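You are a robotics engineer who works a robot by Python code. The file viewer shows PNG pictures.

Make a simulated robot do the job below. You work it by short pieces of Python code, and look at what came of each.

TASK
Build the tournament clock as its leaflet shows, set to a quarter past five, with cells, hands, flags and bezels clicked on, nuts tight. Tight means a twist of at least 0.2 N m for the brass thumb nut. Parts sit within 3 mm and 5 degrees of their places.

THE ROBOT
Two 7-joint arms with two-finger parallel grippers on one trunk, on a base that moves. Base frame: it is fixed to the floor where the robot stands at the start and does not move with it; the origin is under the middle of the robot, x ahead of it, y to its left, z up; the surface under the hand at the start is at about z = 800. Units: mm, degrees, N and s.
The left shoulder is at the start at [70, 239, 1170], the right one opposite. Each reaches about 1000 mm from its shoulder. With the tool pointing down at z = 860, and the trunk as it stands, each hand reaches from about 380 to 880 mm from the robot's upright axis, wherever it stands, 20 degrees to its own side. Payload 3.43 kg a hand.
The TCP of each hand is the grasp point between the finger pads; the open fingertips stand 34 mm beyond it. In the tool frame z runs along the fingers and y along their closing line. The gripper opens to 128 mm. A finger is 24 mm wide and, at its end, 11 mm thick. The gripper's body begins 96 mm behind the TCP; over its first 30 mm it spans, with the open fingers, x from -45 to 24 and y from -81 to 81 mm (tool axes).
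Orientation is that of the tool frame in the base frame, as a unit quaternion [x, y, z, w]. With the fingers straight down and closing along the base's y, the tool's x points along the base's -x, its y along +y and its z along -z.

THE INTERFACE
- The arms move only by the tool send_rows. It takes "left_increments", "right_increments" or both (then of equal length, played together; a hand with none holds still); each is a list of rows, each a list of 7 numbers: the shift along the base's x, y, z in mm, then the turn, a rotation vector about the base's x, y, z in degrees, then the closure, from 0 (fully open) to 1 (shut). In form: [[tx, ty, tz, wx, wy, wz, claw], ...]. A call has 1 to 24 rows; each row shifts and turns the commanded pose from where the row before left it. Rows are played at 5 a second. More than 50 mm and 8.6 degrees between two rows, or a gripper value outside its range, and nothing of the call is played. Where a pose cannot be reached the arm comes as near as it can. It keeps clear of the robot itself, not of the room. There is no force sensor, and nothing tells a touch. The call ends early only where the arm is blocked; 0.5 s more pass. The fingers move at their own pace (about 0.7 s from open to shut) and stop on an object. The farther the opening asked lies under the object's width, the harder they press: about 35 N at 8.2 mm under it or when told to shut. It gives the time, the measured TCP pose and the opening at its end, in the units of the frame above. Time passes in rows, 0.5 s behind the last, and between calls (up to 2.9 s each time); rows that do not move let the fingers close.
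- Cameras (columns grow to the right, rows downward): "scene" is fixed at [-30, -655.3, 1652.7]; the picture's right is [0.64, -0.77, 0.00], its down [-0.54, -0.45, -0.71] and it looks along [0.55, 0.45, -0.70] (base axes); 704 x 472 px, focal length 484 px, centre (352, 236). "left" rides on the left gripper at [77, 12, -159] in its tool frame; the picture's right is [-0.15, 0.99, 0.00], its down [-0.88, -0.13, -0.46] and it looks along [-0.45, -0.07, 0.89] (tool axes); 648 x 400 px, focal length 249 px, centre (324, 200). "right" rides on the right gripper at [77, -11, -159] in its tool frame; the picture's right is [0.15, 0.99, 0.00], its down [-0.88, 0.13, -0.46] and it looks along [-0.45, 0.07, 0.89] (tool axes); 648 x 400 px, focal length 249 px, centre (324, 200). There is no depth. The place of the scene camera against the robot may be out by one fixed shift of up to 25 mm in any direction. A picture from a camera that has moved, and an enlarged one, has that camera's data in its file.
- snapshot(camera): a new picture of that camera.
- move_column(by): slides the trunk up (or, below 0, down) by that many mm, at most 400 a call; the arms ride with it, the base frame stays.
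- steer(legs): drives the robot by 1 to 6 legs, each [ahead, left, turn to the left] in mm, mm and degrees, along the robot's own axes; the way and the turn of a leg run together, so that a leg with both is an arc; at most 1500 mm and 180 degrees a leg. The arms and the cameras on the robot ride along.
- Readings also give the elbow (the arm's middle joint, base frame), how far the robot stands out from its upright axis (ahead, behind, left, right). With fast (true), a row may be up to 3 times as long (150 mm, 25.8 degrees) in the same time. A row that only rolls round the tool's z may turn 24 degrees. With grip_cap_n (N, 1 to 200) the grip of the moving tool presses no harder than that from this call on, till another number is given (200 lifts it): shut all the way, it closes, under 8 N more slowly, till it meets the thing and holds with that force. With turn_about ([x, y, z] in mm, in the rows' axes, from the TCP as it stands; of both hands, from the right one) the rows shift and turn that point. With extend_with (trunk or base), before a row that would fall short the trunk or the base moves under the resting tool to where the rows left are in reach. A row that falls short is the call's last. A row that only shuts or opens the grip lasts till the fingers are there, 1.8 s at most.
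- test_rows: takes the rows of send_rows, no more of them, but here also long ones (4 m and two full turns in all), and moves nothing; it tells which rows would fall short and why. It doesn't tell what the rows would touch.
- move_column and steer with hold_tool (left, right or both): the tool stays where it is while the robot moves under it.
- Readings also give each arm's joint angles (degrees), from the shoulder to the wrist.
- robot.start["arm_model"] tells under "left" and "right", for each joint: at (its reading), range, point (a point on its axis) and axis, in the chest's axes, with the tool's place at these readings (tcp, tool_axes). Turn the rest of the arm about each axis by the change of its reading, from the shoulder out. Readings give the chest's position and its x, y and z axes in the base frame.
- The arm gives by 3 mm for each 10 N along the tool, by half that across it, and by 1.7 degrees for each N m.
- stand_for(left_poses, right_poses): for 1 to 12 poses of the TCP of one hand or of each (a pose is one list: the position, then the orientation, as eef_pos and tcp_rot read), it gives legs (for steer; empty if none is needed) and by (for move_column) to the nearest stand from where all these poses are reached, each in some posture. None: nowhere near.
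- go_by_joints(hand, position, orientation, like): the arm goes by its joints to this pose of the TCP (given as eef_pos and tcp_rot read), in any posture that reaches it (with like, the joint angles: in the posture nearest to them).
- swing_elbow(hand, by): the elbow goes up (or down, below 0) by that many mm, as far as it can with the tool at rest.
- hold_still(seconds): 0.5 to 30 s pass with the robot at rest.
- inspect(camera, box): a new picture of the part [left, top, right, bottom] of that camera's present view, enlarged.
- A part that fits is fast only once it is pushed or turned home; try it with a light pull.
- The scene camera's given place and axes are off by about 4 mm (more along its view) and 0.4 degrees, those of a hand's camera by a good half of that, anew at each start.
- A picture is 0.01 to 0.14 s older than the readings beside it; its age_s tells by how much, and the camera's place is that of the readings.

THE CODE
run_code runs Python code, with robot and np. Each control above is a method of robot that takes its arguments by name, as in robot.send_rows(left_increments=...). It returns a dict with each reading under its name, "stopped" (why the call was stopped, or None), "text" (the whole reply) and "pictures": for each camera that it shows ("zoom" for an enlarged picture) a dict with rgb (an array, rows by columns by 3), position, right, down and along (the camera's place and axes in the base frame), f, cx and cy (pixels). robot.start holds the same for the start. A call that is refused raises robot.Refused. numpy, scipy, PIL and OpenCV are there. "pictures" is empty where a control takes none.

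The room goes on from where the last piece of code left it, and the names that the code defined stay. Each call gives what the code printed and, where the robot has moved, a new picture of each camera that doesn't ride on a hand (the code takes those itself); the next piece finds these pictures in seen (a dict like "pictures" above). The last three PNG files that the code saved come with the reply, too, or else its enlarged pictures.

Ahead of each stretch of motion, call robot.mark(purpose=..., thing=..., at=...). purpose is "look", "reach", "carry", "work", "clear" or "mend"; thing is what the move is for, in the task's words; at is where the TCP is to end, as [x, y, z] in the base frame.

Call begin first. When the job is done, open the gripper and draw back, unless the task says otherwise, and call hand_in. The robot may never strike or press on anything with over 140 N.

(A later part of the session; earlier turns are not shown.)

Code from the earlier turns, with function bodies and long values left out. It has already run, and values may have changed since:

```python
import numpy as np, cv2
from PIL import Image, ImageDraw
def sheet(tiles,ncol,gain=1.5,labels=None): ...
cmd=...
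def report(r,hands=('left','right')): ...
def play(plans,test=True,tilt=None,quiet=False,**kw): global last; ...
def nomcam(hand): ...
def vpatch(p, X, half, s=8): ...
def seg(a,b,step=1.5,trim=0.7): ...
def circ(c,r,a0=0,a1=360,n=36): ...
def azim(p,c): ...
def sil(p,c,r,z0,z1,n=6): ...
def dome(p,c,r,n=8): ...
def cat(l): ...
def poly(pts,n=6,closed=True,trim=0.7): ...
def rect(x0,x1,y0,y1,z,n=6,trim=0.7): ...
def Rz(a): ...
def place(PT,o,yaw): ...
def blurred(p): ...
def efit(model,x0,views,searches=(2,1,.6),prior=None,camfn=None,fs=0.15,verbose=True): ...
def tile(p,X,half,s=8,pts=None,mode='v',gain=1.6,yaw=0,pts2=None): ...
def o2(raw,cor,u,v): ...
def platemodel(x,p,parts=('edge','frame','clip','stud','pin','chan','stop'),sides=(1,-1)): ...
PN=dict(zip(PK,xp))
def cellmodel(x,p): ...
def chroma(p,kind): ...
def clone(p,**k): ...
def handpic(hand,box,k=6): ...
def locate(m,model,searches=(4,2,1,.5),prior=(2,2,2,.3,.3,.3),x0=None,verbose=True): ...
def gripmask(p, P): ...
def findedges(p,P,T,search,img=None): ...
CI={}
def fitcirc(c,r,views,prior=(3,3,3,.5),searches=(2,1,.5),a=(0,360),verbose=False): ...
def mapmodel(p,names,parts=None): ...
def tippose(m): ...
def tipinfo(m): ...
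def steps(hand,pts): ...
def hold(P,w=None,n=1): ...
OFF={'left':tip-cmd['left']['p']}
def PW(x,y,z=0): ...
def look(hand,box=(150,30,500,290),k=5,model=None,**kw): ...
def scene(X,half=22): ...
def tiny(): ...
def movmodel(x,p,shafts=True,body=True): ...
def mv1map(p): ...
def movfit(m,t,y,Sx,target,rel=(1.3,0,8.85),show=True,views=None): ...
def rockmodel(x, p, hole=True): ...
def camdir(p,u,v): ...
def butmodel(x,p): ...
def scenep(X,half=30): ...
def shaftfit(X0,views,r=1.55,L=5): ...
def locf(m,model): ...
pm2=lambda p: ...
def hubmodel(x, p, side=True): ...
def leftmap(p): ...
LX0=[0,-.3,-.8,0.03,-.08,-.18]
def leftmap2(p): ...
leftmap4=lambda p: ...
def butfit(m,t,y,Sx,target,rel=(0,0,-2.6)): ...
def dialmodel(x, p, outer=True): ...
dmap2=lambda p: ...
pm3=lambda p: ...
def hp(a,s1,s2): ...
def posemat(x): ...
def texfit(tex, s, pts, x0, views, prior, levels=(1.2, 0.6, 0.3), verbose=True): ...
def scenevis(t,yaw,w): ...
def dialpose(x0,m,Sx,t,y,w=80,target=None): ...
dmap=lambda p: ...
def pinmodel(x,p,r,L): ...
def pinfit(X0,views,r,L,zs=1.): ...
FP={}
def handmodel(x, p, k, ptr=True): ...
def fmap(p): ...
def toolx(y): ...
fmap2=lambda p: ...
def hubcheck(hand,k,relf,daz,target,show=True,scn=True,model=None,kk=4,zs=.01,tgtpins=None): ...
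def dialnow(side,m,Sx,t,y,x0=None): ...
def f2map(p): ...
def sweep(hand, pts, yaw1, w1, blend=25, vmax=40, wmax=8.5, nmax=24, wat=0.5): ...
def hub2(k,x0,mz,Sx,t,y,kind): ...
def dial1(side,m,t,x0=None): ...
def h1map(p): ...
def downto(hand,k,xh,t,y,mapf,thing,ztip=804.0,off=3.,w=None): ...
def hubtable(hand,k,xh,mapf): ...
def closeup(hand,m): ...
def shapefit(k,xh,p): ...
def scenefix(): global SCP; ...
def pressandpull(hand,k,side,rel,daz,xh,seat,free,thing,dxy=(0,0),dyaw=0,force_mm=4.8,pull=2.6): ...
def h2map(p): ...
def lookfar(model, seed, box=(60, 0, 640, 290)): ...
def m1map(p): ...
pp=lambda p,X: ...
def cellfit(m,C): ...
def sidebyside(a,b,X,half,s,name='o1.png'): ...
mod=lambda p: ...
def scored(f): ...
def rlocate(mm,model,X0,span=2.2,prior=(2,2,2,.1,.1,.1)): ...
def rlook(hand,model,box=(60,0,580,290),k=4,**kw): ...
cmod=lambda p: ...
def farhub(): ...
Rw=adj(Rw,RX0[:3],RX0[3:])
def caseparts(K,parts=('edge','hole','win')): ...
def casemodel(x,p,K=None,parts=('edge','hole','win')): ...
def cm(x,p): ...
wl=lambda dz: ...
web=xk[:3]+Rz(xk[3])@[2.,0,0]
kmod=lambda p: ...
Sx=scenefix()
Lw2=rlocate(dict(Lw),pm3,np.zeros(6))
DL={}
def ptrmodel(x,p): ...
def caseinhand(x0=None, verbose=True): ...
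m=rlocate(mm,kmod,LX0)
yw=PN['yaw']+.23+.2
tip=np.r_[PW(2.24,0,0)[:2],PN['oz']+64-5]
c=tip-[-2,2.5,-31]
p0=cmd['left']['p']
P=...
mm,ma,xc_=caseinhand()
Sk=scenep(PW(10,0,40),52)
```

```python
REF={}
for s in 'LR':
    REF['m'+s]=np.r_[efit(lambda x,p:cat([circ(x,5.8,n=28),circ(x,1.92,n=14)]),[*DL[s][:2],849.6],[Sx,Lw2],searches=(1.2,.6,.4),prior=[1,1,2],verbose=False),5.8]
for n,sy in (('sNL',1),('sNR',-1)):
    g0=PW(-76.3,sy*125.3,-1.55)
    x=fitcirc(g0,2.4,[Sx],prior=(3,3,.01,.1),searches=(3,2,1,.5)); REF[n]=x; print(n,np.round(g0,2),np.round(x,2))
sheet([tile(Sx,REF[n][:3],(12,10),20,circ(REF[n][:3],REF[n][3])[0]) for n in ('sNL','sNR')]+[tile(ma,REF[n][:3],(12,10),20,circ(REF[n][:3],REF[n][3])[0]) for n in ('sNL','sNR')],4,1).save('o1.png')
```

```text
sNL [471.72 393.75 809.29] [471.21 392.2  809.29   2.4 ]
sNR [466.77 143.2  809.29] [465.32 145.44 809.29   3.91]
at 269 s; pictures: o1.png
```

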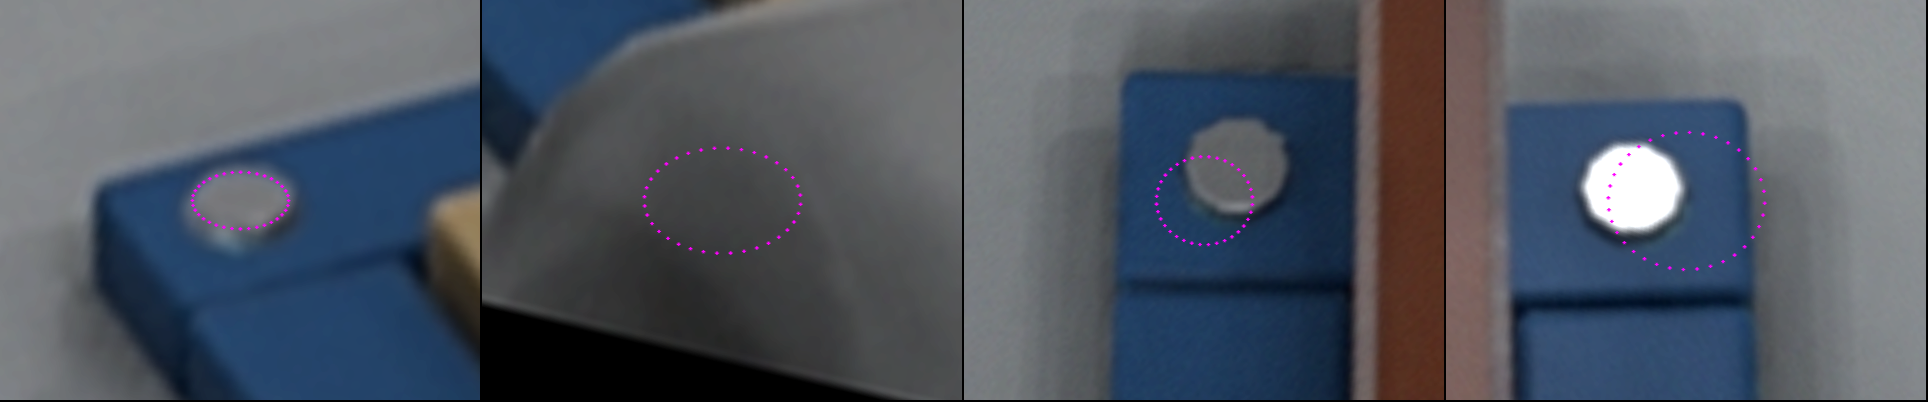

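```python
REF['fL']=np.r_[efit(lambda x,p:cat([circ(x,5.9,n=28),circ(x,2.2,n=14)]),[*FP['L'][:2],839.6],[Sx,Lw2],searches=(1.2,.6,.4),prior=[1,1,2],verbose=False),5.9]
refm=lambda p:cat([circ(REF[n][:3],REF[n][3],n=40) for n in ('mL','mR','fL')]+[circ(REF[n][:3],1.92,n=16) for n in ('mL','mR')])
def casecheck(show=True):
    mm=handpic('left',(20,0,630,290),4)
    m=rlocate(mm,refm,LX0,prior=(2,2,2,.01,.01,.1)); t,y=tipinfo(m); OFF['left']=t-cmd['left']['p']; R=tippose(m)[1]
    x0=np.r_[t+R@caseinhand.rel,y+caseinhand.dy,0,0]
    Sk=clone(scenep(PW(10,0,40),52),vis=scenevis(t,y,26))
    out=[]
    for nm,vs in (('hand',[m]),('scene',[Sk]),('both',[m,Sk])):
        x=efit(lambda x,p:casemodel(x,p),x0,vs,searches=(1.5,1,.5),prior=[3,3,3 if nm!='scene' else .01,2,.5,.5],verbose=False)
        d=(x[:3]-PW(0,0,0))@Rz(PN['yaw']); print(nm,'case on plate',np.round(d,2),'yaw %.2f'%(x[3]-PN['yaw']),'tilt',np.round(x[4:],2)); out.append(x)
    if show: sheet([tile(Sk,PW(10,0,30),(140,95),6,casemodel(x,Sk)[0],pts2=pm3(Sk)[0])],1,1).save('o1.png')
    else: tiny()
    return m,t,y,x
m,t,y,xk2=casecheck()
for s in 'LR': dial1(s,m,t,DL[s])
```

```text
fit: n=152 used=148 inl(<.2)=99 med=0.12
camera correction [-1.54 -1.16 -1.24  0.03 -0.08 -0.23]
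tip [546.31 269.03 868.23] tip-cmd [ -3.45   4.6  -32.61] yaw -0.90 (-0.20) tilt [0.08 0.28]
hand case on plate [-1.44  2.   62.35] yaw 0.00 tilt [-0.15  0.21]
scene case on plate [-1.28  2.39 62.35] yaw 0.08 tilt [-0.31  0.17]
both case on plate [-1.4   2.2  62.47] yaw 0.03 tilt [-0.32  0.14]
dial L [ 5.4903e+02  3.1882e+02  8.3090e+02 -1.1800e+00  7.0000e-02 -1.8000e-01] top over plate 20.06 vs tip [  2.71  49.8  -37.33]
dial R [ 5.4547e+02  2.1578e+02  8.3089e+02 -8.6000e-01  1.8000e-01  0.0000e+00] top over plate 20.05 vs tip [ -0.84 -53.24 -37.34]
at 269 s; pictures: o1.png
```

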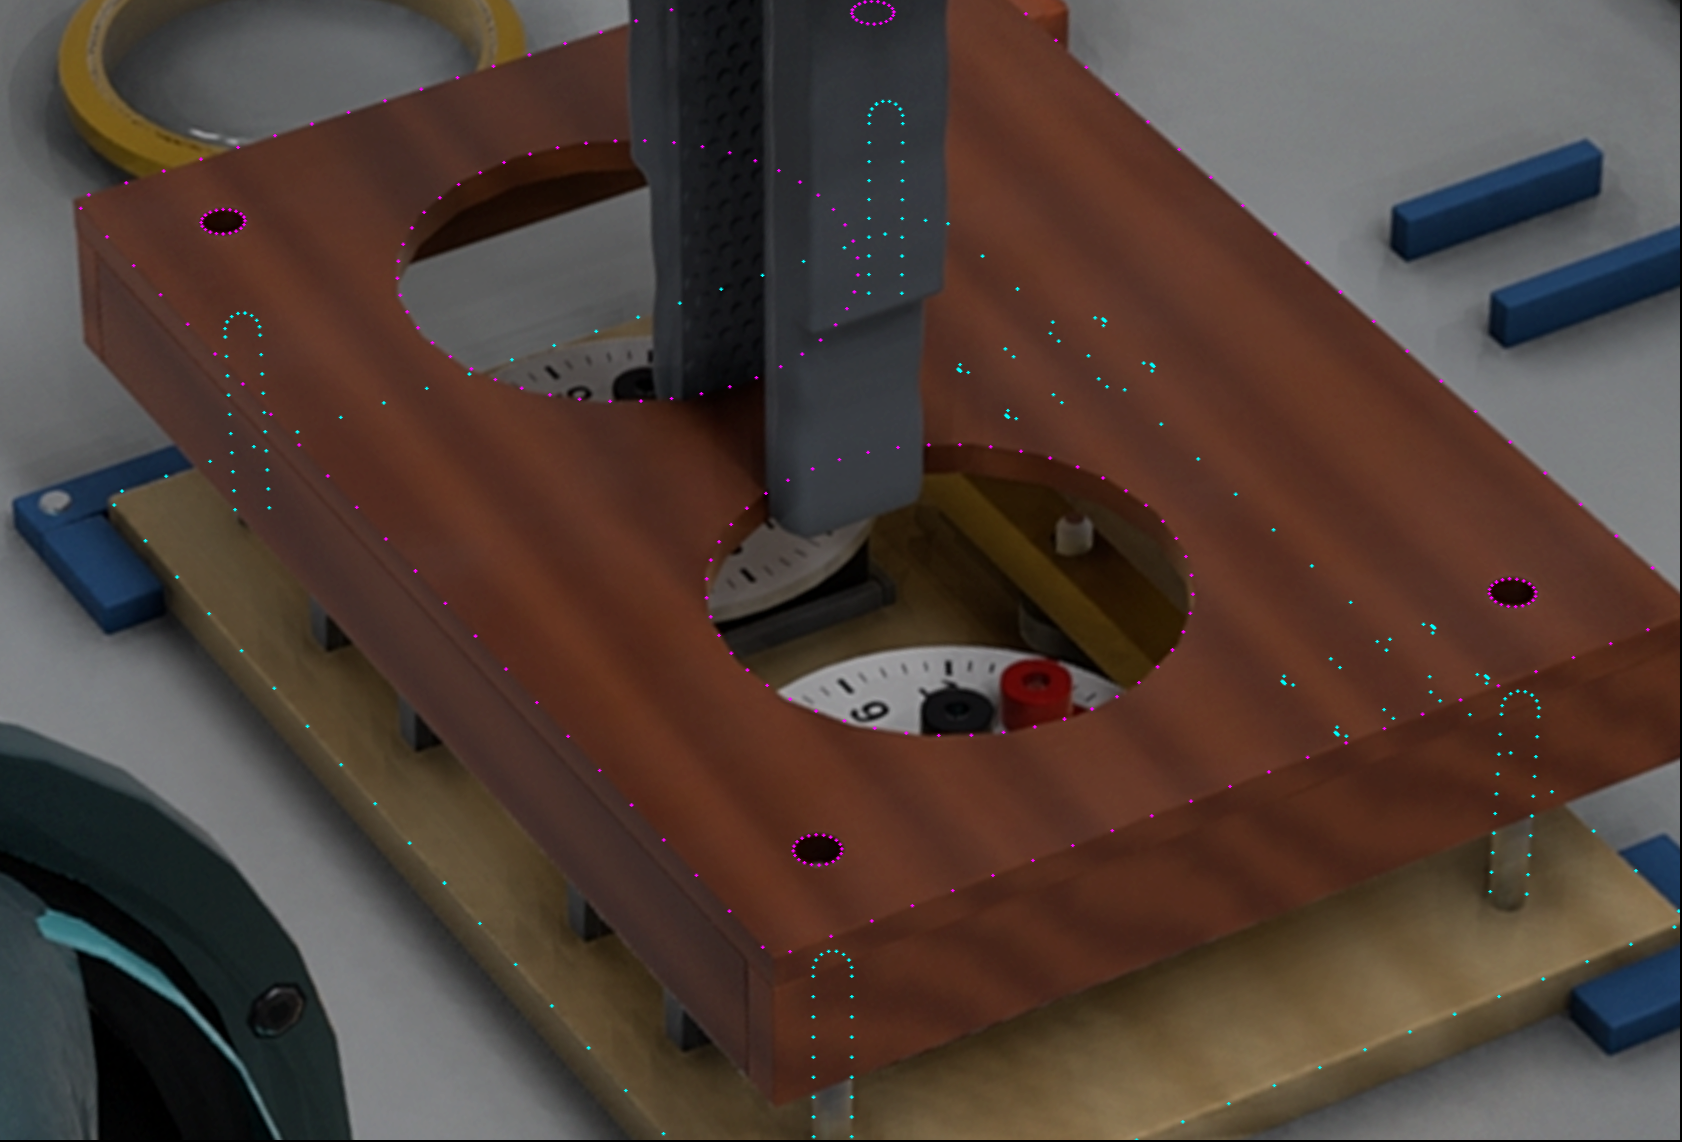

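```python
d=PW(0,0,0)-xk2[:3]
play({'left':steps('left',[dict(dx=d[0],dy=d[1],dz=-4.5),dict(dz=-4),dict(dz=-1.5)])})
m,t,y,xk2=casecheck(False)
```

```text
t=269.6 left tcp [549.7, 263.6, 890.8] err [-1.4  1.4 -0. ] yaw -1.03 tilt [0.   0.23] w 25.6 j [92.3, 56.7, -99.9, 132.8, -94.6, 83.3, -104.7]
fit: n=152 used=147 inl(<.2)=110 med=0.11
camera correction [-0.84 -1.8   0.65  0.03 -0.08 -0.2 ]
tip [548.14 264.71 858.27] tip-cmd [ -2.99   2.51 -32.57] yaw -0.87 (-0.17) tilt [0.02 0.13]
hand case on plate [ 0.44 -2.24 52.38] yaw 0.03 tilt [-0.24  0.05]
scene case on plate [ 0.7  -1.71 52.39] yaw 0.08 tilt [-0.3   0.13]
both case on plate [ 0.46 -2.05 52.63] yaw 0.05 tilt [-0.33  0.1 ]
at 270 s; pictures: scene, o0.png
```

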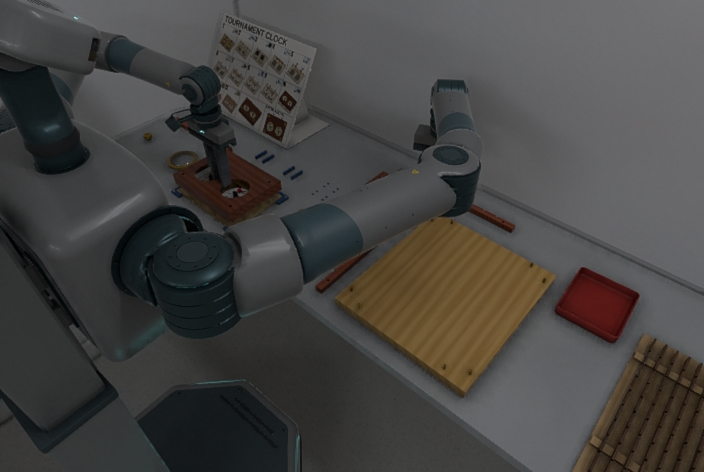

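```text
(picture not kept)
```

```python
d=PW(0,0,0)-xk2[:3]
play({'left':steps('left',[dict(dx=d[0]*.7,dy=d[1],dz=-1.8),dict()])})
m,t,y,xk2=casecheck(False)
```

```text
t=270.1 left tcp [549.9, 265.8, 889.1] err [-0.9  1.5  0.1] yaw -1.03 tilt [-0.11  0.23] w 25.6 j [92.1, 56.9, -99.9, 132.7, -94.8, 83.2, -105.0]
fit: n=152 used=151 inl(<.2)=106 med=0.13
camera correction [-0.49 -1.43 -0.12  0.03 -0.08 -0.21]
tip [548.26 266.01 856.8 ] tip-cmd [ -2.57   1.75 -32.25] yaw -0.94 (-0.24) tilt [0.01 0.31]
hand case on plate [ 0.56 -0.95 50.9 ] yaw -0.03 tilt [-0.24  0.23]
scene case on plate [ 0.73 -0.61 50.92] yaw 0.08 tilt [-0.33  0.16]
both case on plate [ 0.61 -0.79 51.02] yaw 0.01 tilt [-0.36  0.14]
at 270 s; pictures: scene, o0.png
```

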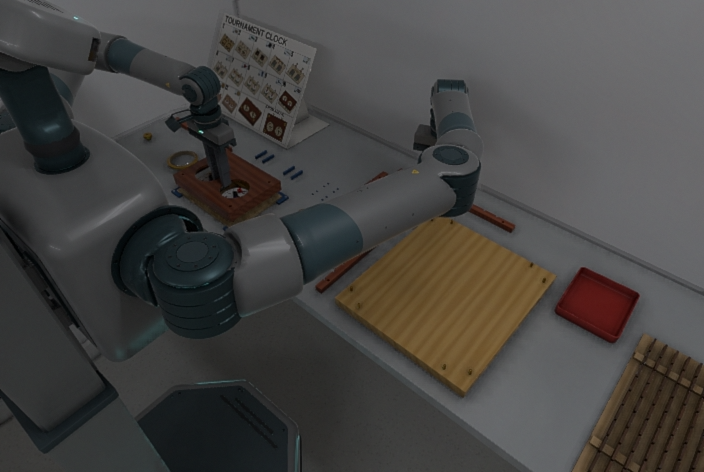

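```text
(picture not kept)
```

```python
d=PW(0,0,0)-xk2[:3]
play({'left':steps('left',[dict(dx=d[0],dy=d[1],dz=-1.2),dict(dz=-2.5),dict(dz=-2.8)])})
m,t,y,xk2=casecheck(False)
Sk=scenep(PW(10,0,40),52); Rk=Rz(xk2[3])
holes=[xk2[:3]+Rk@[x_,s*PN['sy'],0] for x_ in (PN['sx0'],PN['sx1']) for s in (1,-1)]
sheet([tile(m,h,(10,10),20,gain=2.2,mode='o') for h in holes]+[tile(Sk,h,(10,10),20,gain=2.2) for h in holes],4,1).save('o1.png')
```

```text
t=271.1 left tcp [548.5, 267.9, 883.3] err [-1.7  2.8  0.8] yaw -1.03 tilt [-0.11  0.23] w 25.6 j [91.4, 57.1, -100.2, 132.6, -95.7, 82.8, -105.2]
fit: n=152 used=152 inl(<.2)=113 med=0.12
camera correction [-0.78 -0.41  0.06  0.03 -0.08 -0.23]
tip [547.8  267.82 850.74] tip-cmd [ -2.44   2.77 -31.8 ] yaw -0.90 (-0.20) tilt [0.07 0.34]
hand case on plate [ 0.06  0.84 44.84] yaw -0.01 tilt [0.01 0.12]
scene case on plate [ 0.26  1.04 44.86] yaw 0.06 tilt [-0.13  0.07]
both case on plate [ 0.15  0.99 44.9 ] yaw 0.03 tilt [-0.13  0.04]
at 271 s; pictures: scene, o0.png, o1.png
```

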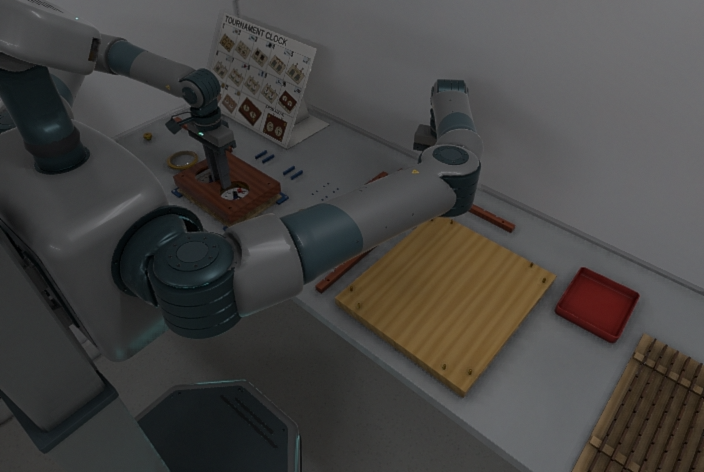

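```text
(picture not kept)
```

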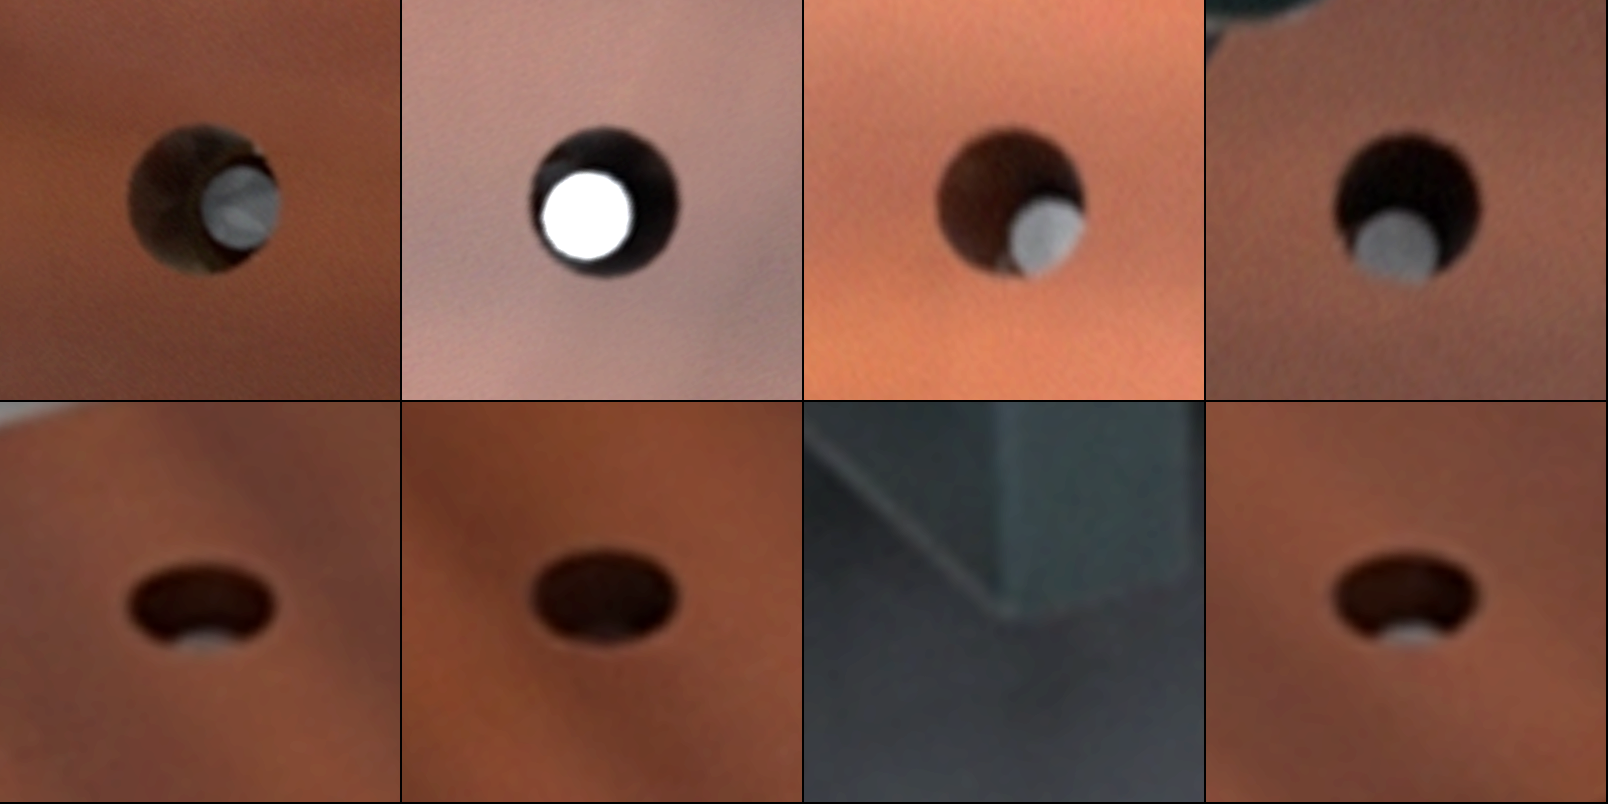

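```python
play({'left':steps('left',[dict(dy=-.9,dz=-1.5),dict(dz=-3),dict(dz=-2.2)])})
m,t,y,xk2=casecheck(False); print('tip over plate',t[2]-PN['oz'])
Sk=scenep(PW(10,0,40),52)
sheet([tile(m,PW(2,0,30),(100,45),9,gain=1.8,mode='o'),tile(Sk,PW(10,0,20),(150,80),6,gain=1.8)],1,1).save('o1.png')
```

```text
t=272.2 left tcp [549.7, 267.6, 877.9] err [-0.5  3.4  2.1] yaw -1.03 tilt [0.   0.23] w 25.6 j [90.7, 57.0, -100.4, 132.5, -96.5, 82.5, -105.1]
fit: n=152 used=152 inl(<.2)=113 med=0.11
camera correction [-0.1  -1.14 -1.36  0.03 -0.08 -0.2 ]
tip [547.96 267.13 845.36] tip-cmd [ -2.27   2.97 -30.48] yaw -0.90 (-0.20) tilt [-0.02  0.21]
hand case on plate [ 0.2   0.18 39.45] yaw -0.01 tilt [-0.09 -0.03]
scene case on plate [ 0.38  0.42 39.48] yaw 0.11 tilt [-0.08  0.02]
both case on plate [ 0.24  0.26 39.59] yaw 0.01 tilt [-0.12 -0.02]
tip over plate 34.515609013841186
at 272 s; pictures: scene, o0.png, o1.png
```

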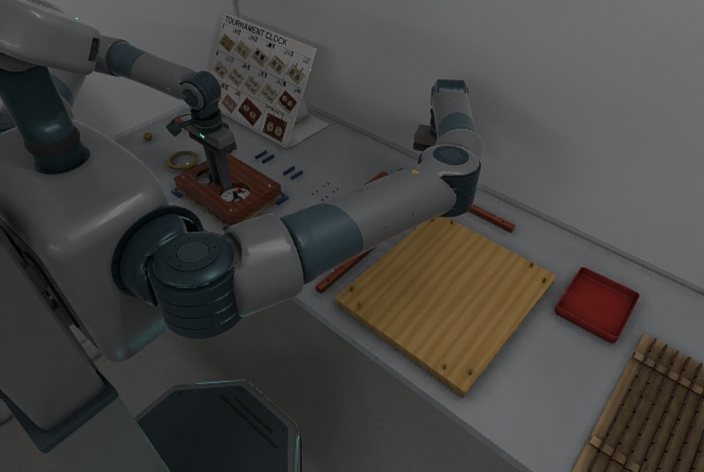

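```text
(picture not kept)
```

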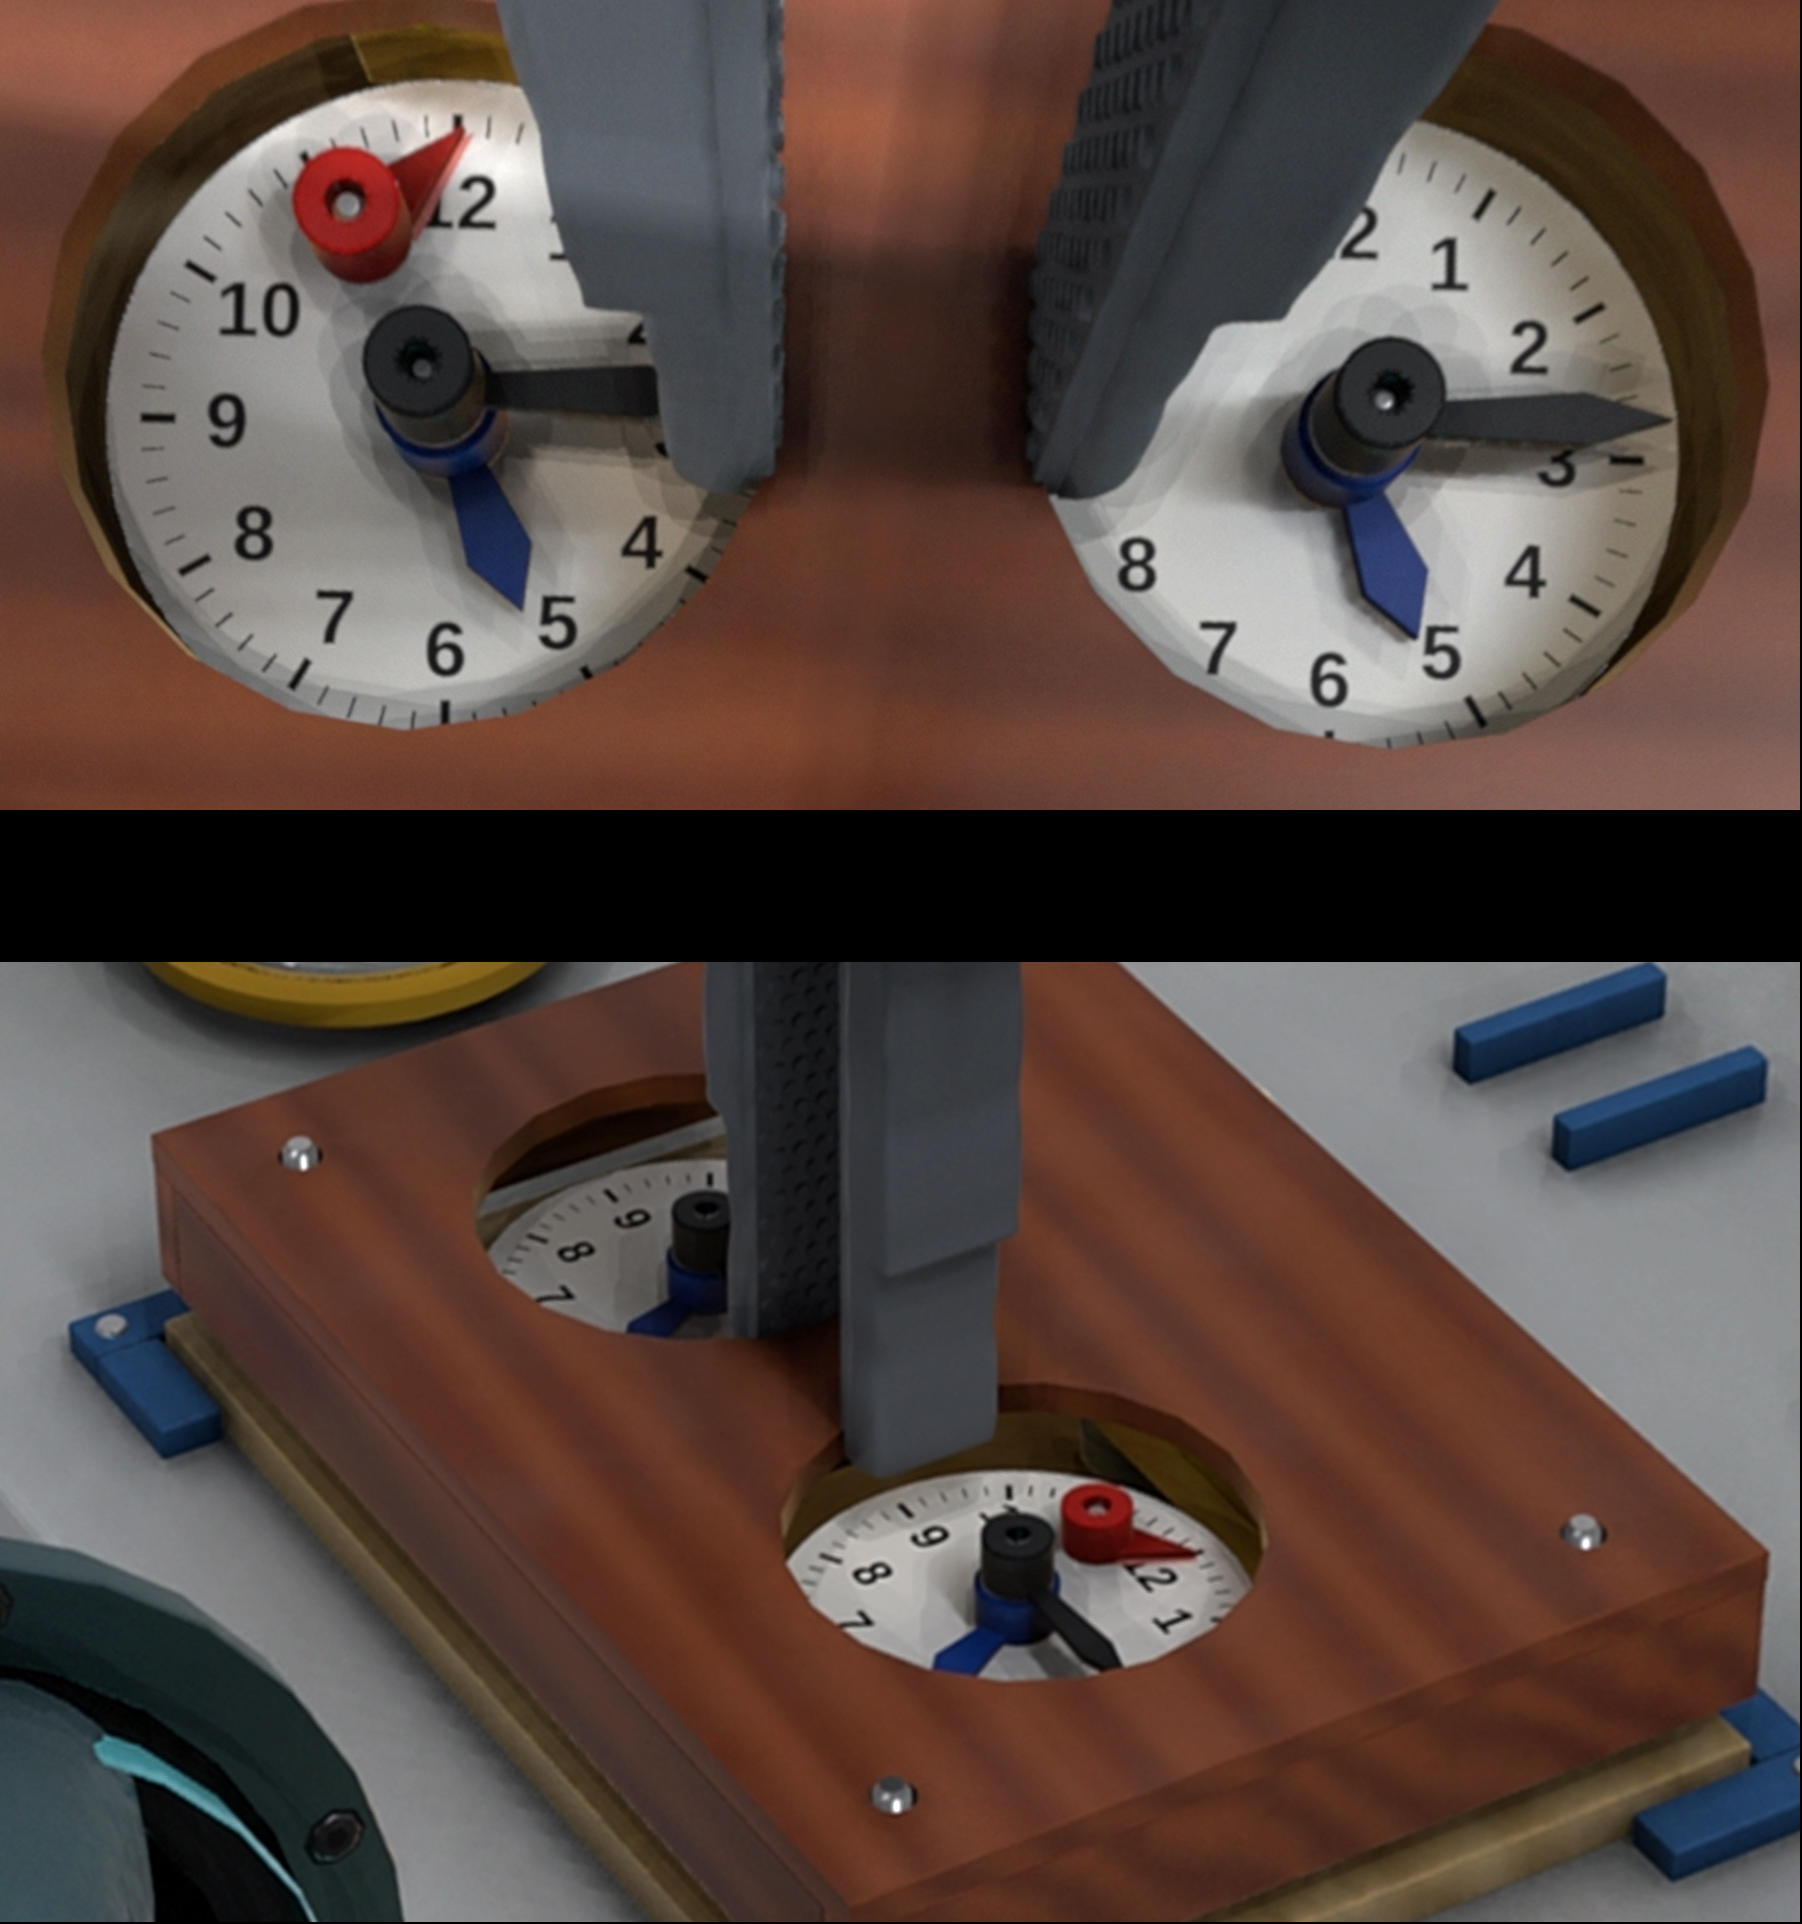

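```python
play({'left':steps('left',[dict(dz=-1.2),dict()])},quiet=True)
play({'left':steps('left',[dict()]*4)},grip_cap_n=1.5)
caseinhand.rel=caseinhand.rel+[0,0,0]
Sk=scenep(PW(10,0,40),52)
best=None
for h in (38,36,34,32,30.2):
    x,sc=scored(lambda:efit(lambda x,p:casemodel(x,p),np.r_[PW(0,0,h),PN['yaw'],0,0],[Sk],searches=(1.5,1,.5),prior=[.2,.2,3,.3,1,1]))
    if best is None or sc>best[1]: best=(x,sc)
x=best[0]; print(best[1],np.round((x[:3]-PW(0,0,0))@Rz(PN['yaw']),2),np.round(x[3:],2))
sheet([tile(Sk,PW(10,0,20),(150,80),6,casemodel(x,Sk)[0],gain=1.8)],1,1).save('o1.png')
```

```text
t=273.5 left tcp [548.0, 266.0, 874.8] err [-2.2  1.8  0.2] yaw -1.03 tilt [ 0.11 -0.  ] w 25.9 j [90.5, 56.8, -100.6, 132.6, -97.1, 82.5, -104.7]
161 [-0.   -0.34 37.63] [-0.99  0.11  0.63]
at 274 s; pictures: scene, o1.png
```

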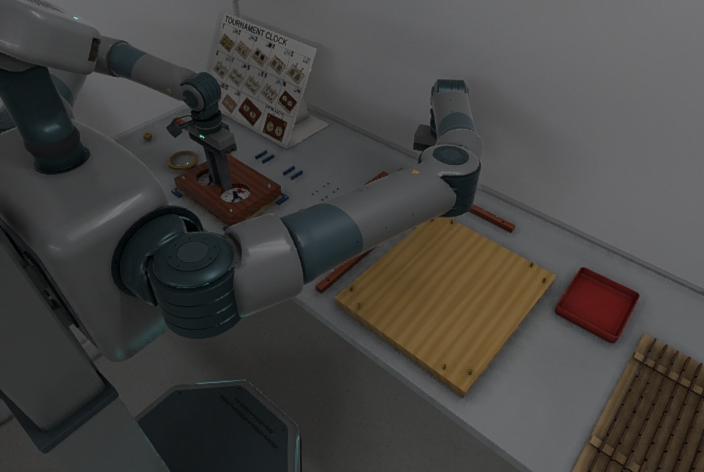

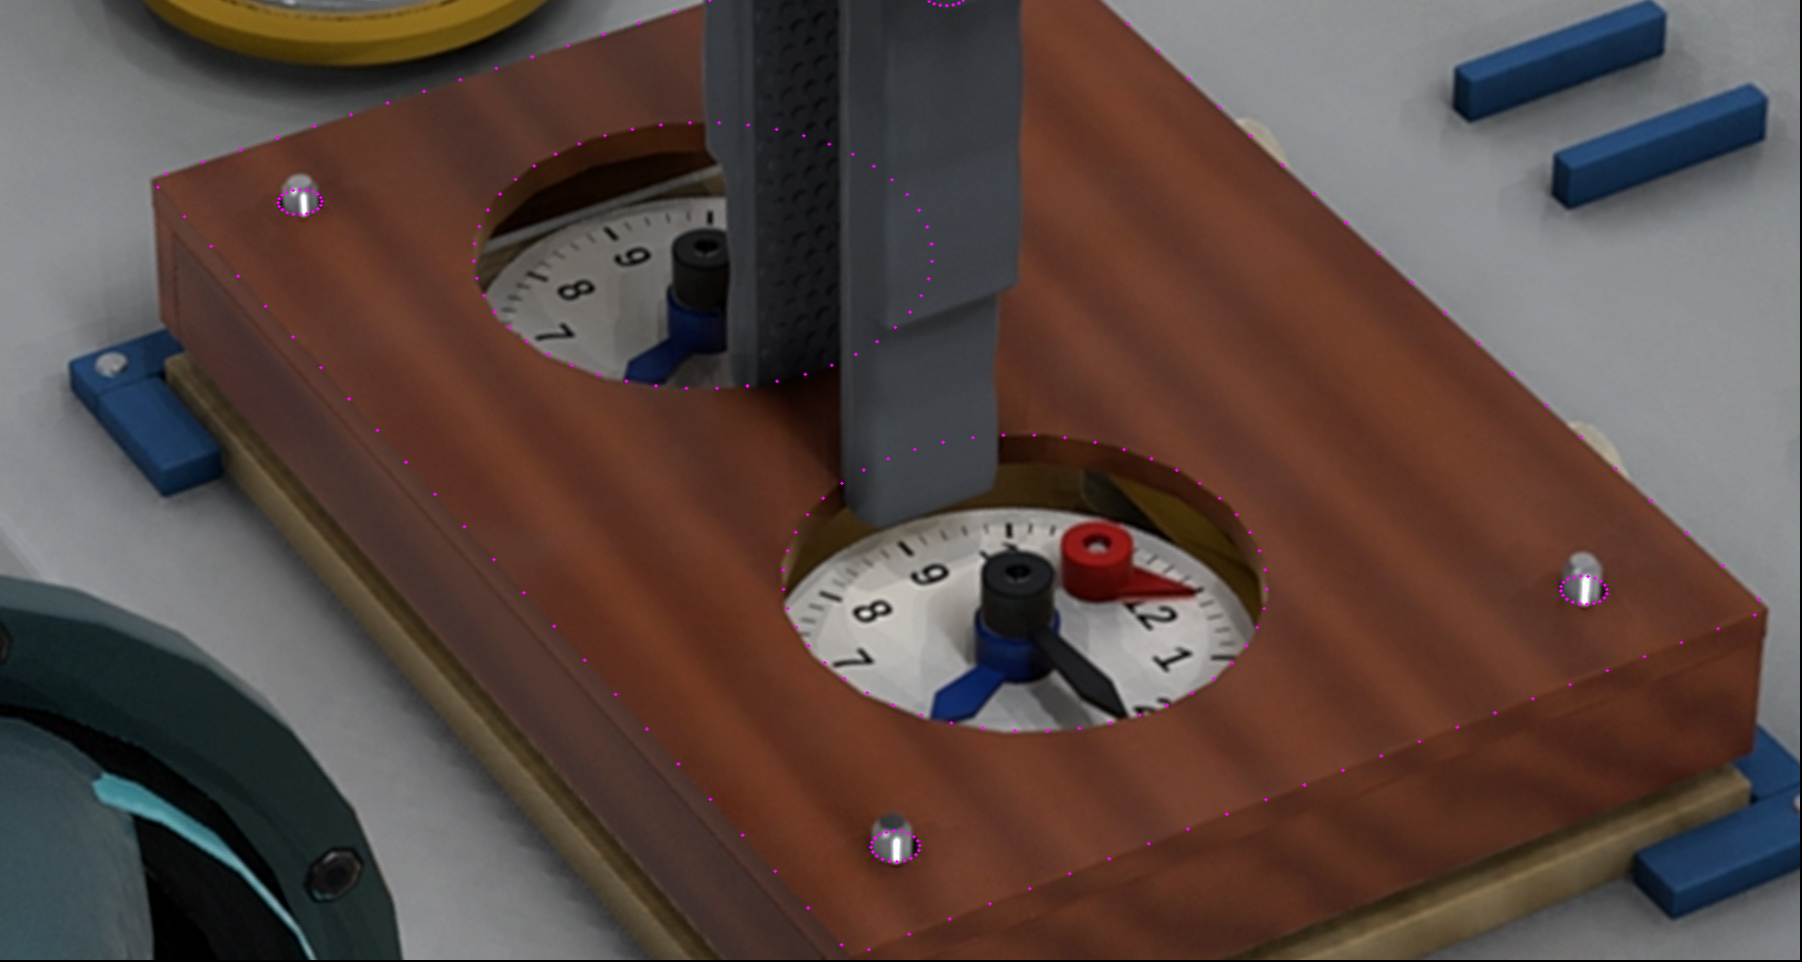

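```python
play({'left':steps('left',[dict()]*3+[dict(w=33),dict()])},grip_cap_n=1)
def caseseat():
    Sk=scenep(PW(10,0,40),52); best=None
    for h in (36,34,32,30.2):
        x,sc=scored(lambda:efit(lambda x,p:casemodel(x,p),np.r_[PW(0,0,h),PN['yaw'],0,0],[Sk],searches=(1.5,1,.5),prior=[.2,.2,3,.3,1,1]))
        if best is None or sc>best[1]: best=(x,sc)
    x=best[0]; print(best[1],np.round((x[:3]-PW(0,0,0))@Rz(PN['yaw']),2),np.round(x[3:],2))
    sheet([tile(Sk,PW(10,0,15),(160,90),6,casemodel(x,Sk)[0],gain=1.8)],1,1).save('o1.png'); return x,Sk
x,Sk=caseseat()
```

```text
t=275.3 left tcp [548.6, 267.2, 874.9] err [-1.6  3.   0.3] yaw -1.03 tilt [0.   0.23] w 31.7 j [90.4, 56.9, -100.5, 132.4, -96.8, 82.4, -105.1]
162 [-0.56  0.08 30.46] [-1.07 -0.09  0.02]
at 275 s; pictures: scene, o1.png
```

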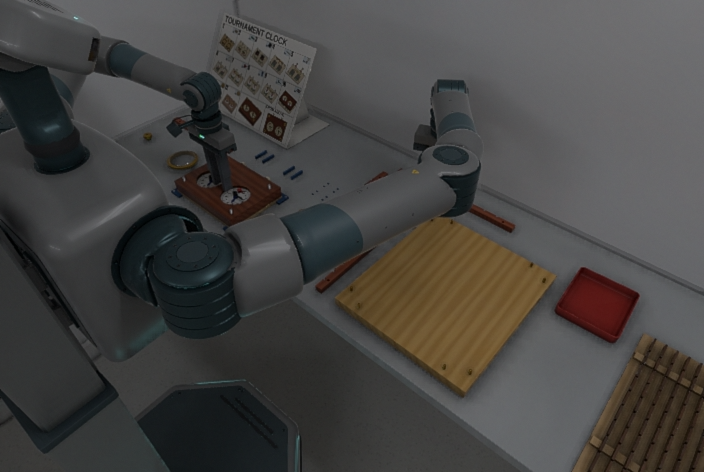

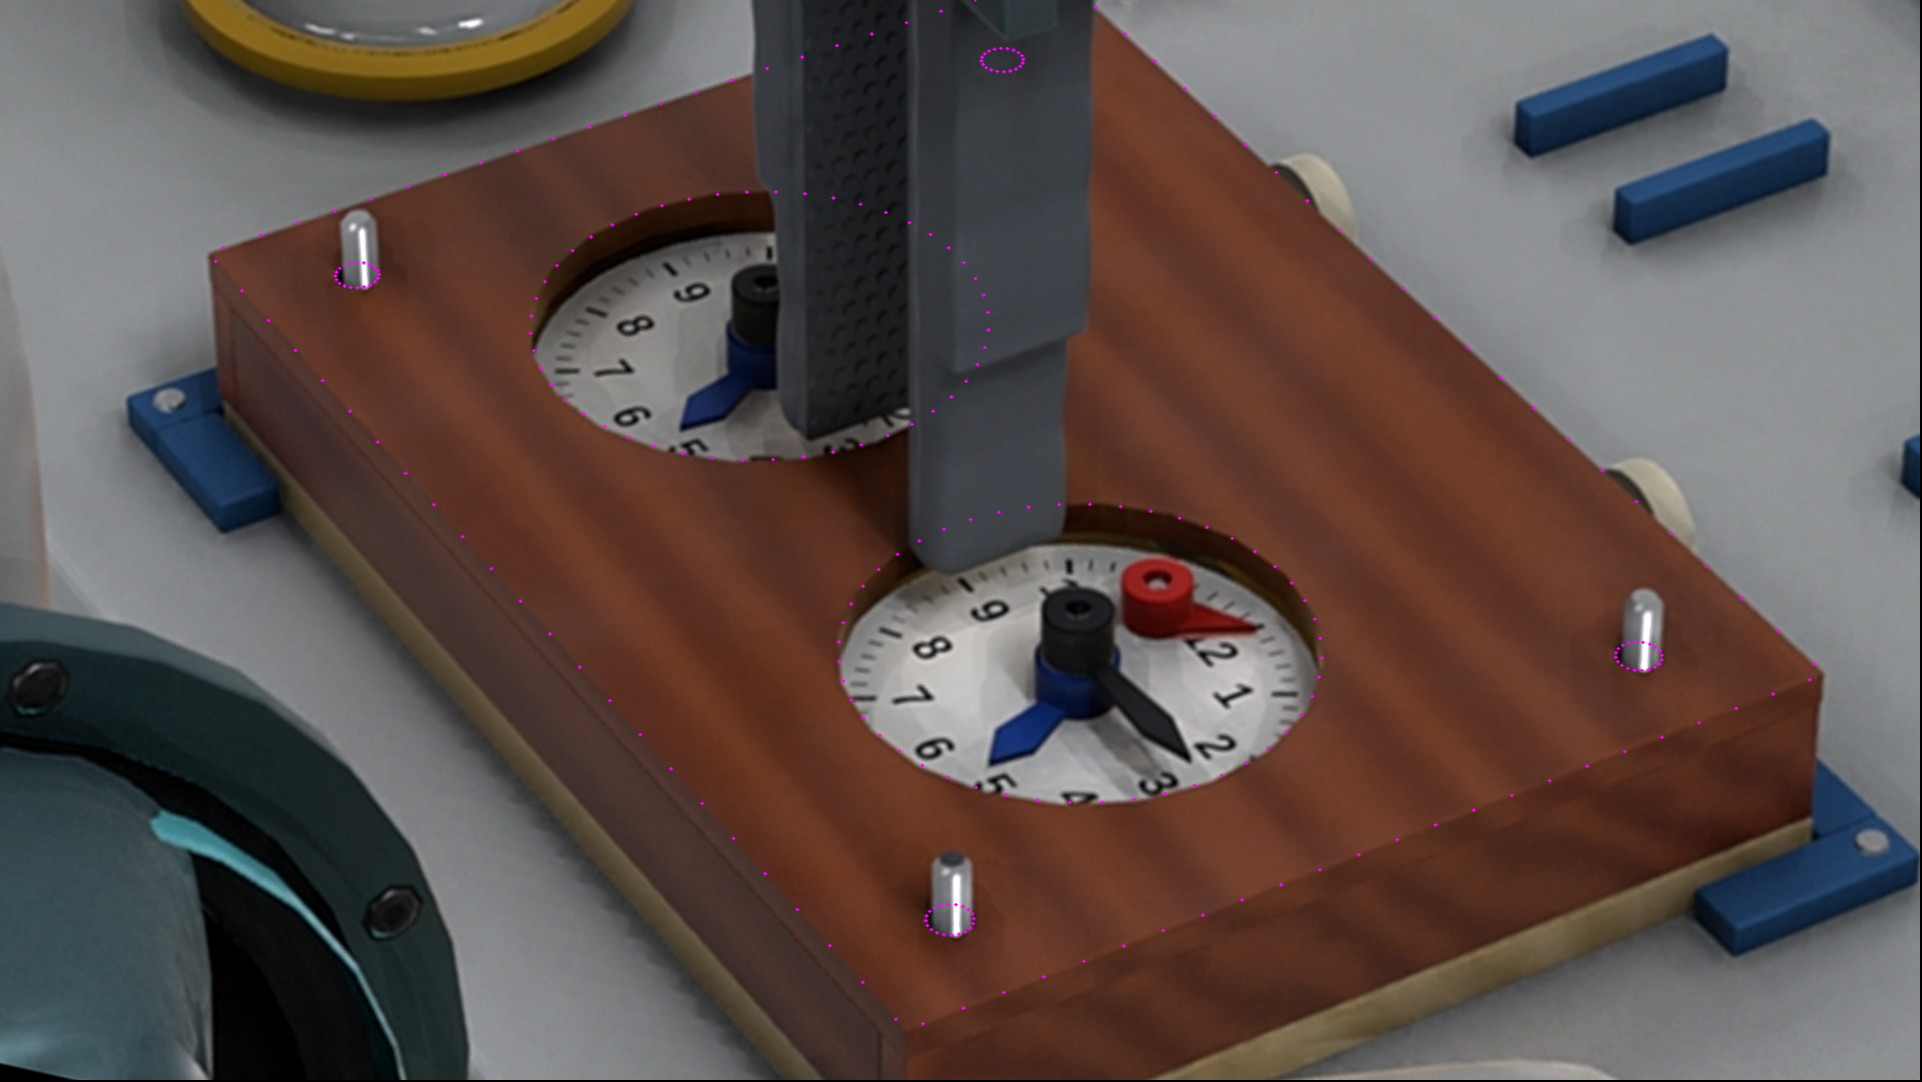

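```python
XK=np.r_[x[:3],x[3]]; XK[2]=PN['oz']+30.25
mm=handpic('left',(20,0,630,290),4); m=rlocate(mm,lambda p:cat([refm(p),casemodel(XK,p)]),LX0,prior=(2,2,2,.02,.02,.1)); tipinfo(m)
ST={n:PW(x_,s*PN['sy'],42.6) for n,x_,s in (('NL',PN['sx0'],1),('NR',PN['sx0'],-1),('FL',PN['sx1'],1),('FR',PN['sx1'],-1))}
studm=lambda X,p:cat([circ(X[:3],2.05,n=20),sil(p,X[:2],3.0,X[2]-9,X[2]-3,5)])
for n in ST:
    x=efit(studm,ST[n],[m,Sk] if n!='FL' else [m],searches=(1.2,.6,.4),prior=[2,2,2 if n!='FL' else .01],verbose=False); print(n,np.round(ST[n],2),np.round(x,2),round(x[2]-PN['oz'],2)); ST[n]=x
Sn=scene(CI['nutC'][:3],14)
Sl=scene(np.array([850,520,870.]),45)
sheet([tile(Sn,CI['nutC'][:3]-[0,0,8],(22,20),16,gain=2.2),tile(Lw2,CI['nutA'][:3]-[0,0,8],(22,20),16,gain=2.2) if 0 else tile(m,CI['nutA'][:3]-[0,0,8],(22,20),16,gain=2.2),tile(m,ST['NR'],(14,20),16,studm(ST['NR'],m)[0],gain=2)],3,1).save('o1.png')
Image.fromarray(np.clip(Sl['rgb']*2.0,0,255).astype(np.uint8)).resize((1512,1080)).save('o2.png')
```

```text
fit: n=424 used=304 inl(<.2)=245 med=0.08
camera correction [-0.16 -1.1  -2.21  0.03 -0.08 -0.21]
tip [547.59 267.06 843.09] tip-cmd [ -2.64   2.91 -31.56] yaw -0.92 (-0.22) tilt [0.03 0.24]
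NL [497.25 367.36 853.44] [497.4  367.59 852.7 ] 41.86
NR [493.32 168.57 853.44] [493.2  168.67 853.3 ] 42.46
FL [625.72 364.82 853.44] [625.72 364.82 853.44] 42.6
FR [621.79 166.04 853.44] [621.85 166.2  853.12] 42.28
at 275 s; pictures: o2.png
```

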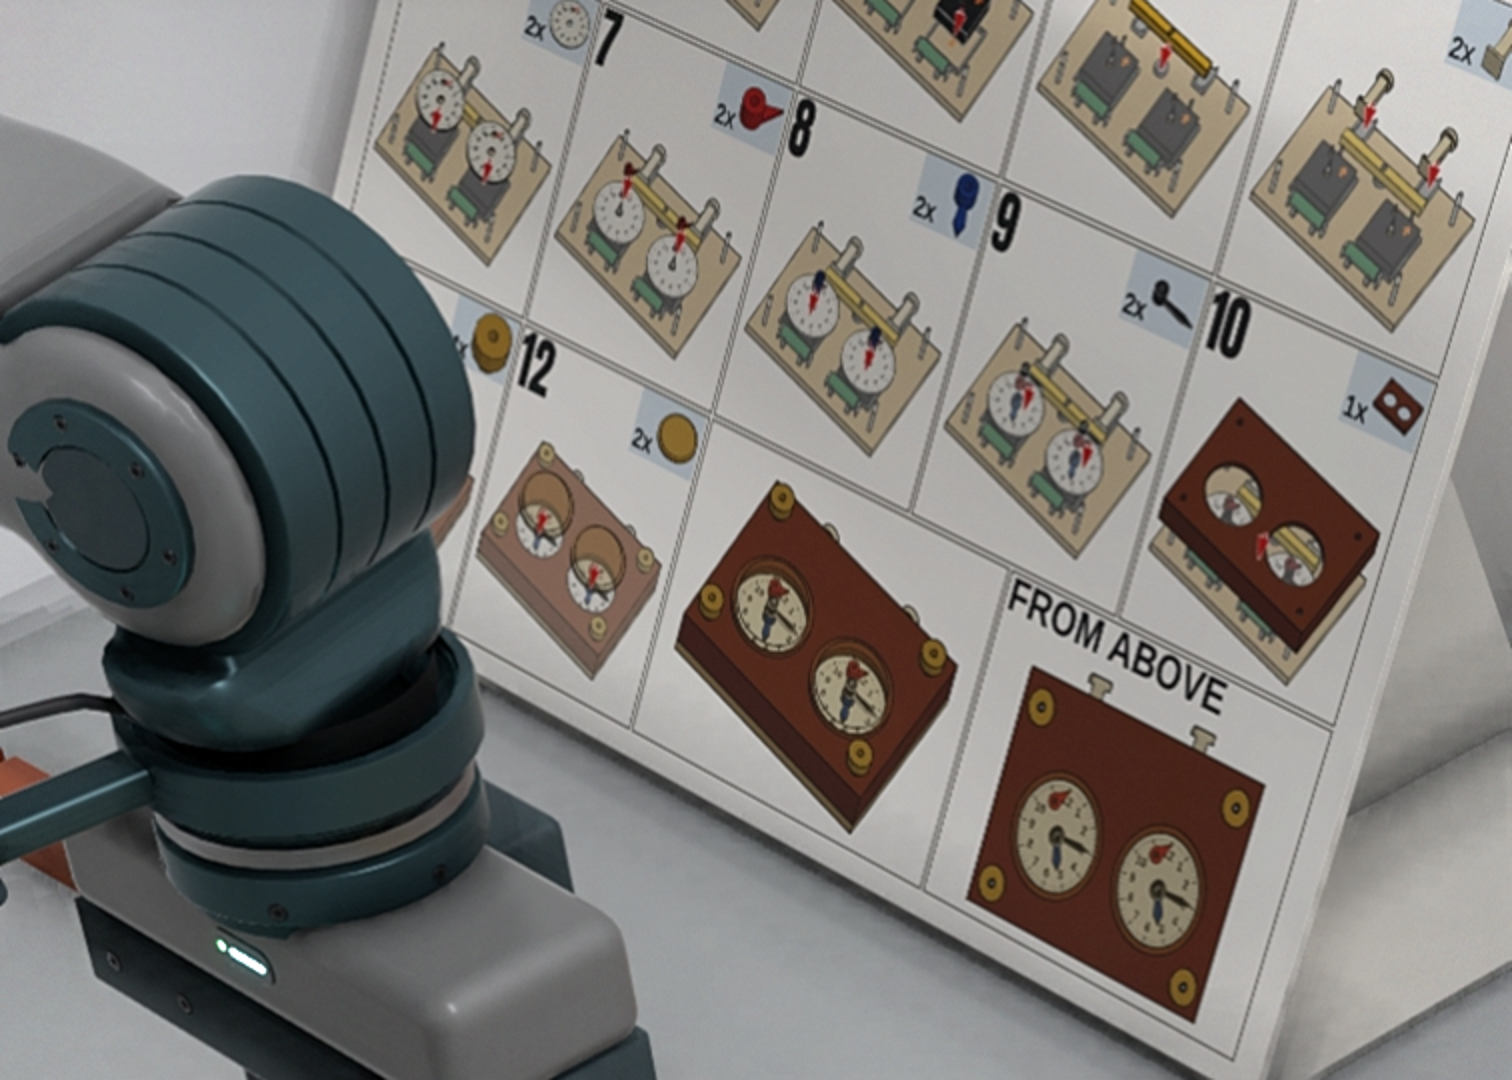

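```python
sheet([tile(Sn,CI['nutC'][:3]-[0,0,8],(22,20),13,gain=2.2),tile(m,CI['nutA'][:3]-[0,0,8],(22,20),13,gain=2.2),tile(m,CI['nutB'][:3]-[0,0,8],(22,20),13,gain=2.2),tile(m,ST['NR'],(22,20),13,studm(ST['NR'],m)[0],gain=2),tile(Rw,CI['nutD'][:3],(22,20),13,gain=2,mode='o'),tile(Lw2,CI['nutC'][:3],(22,20),13,gain=2,mode='o')],3,1).save('o1.png')
```

```text
at 275 s; pictures: o1.png
```

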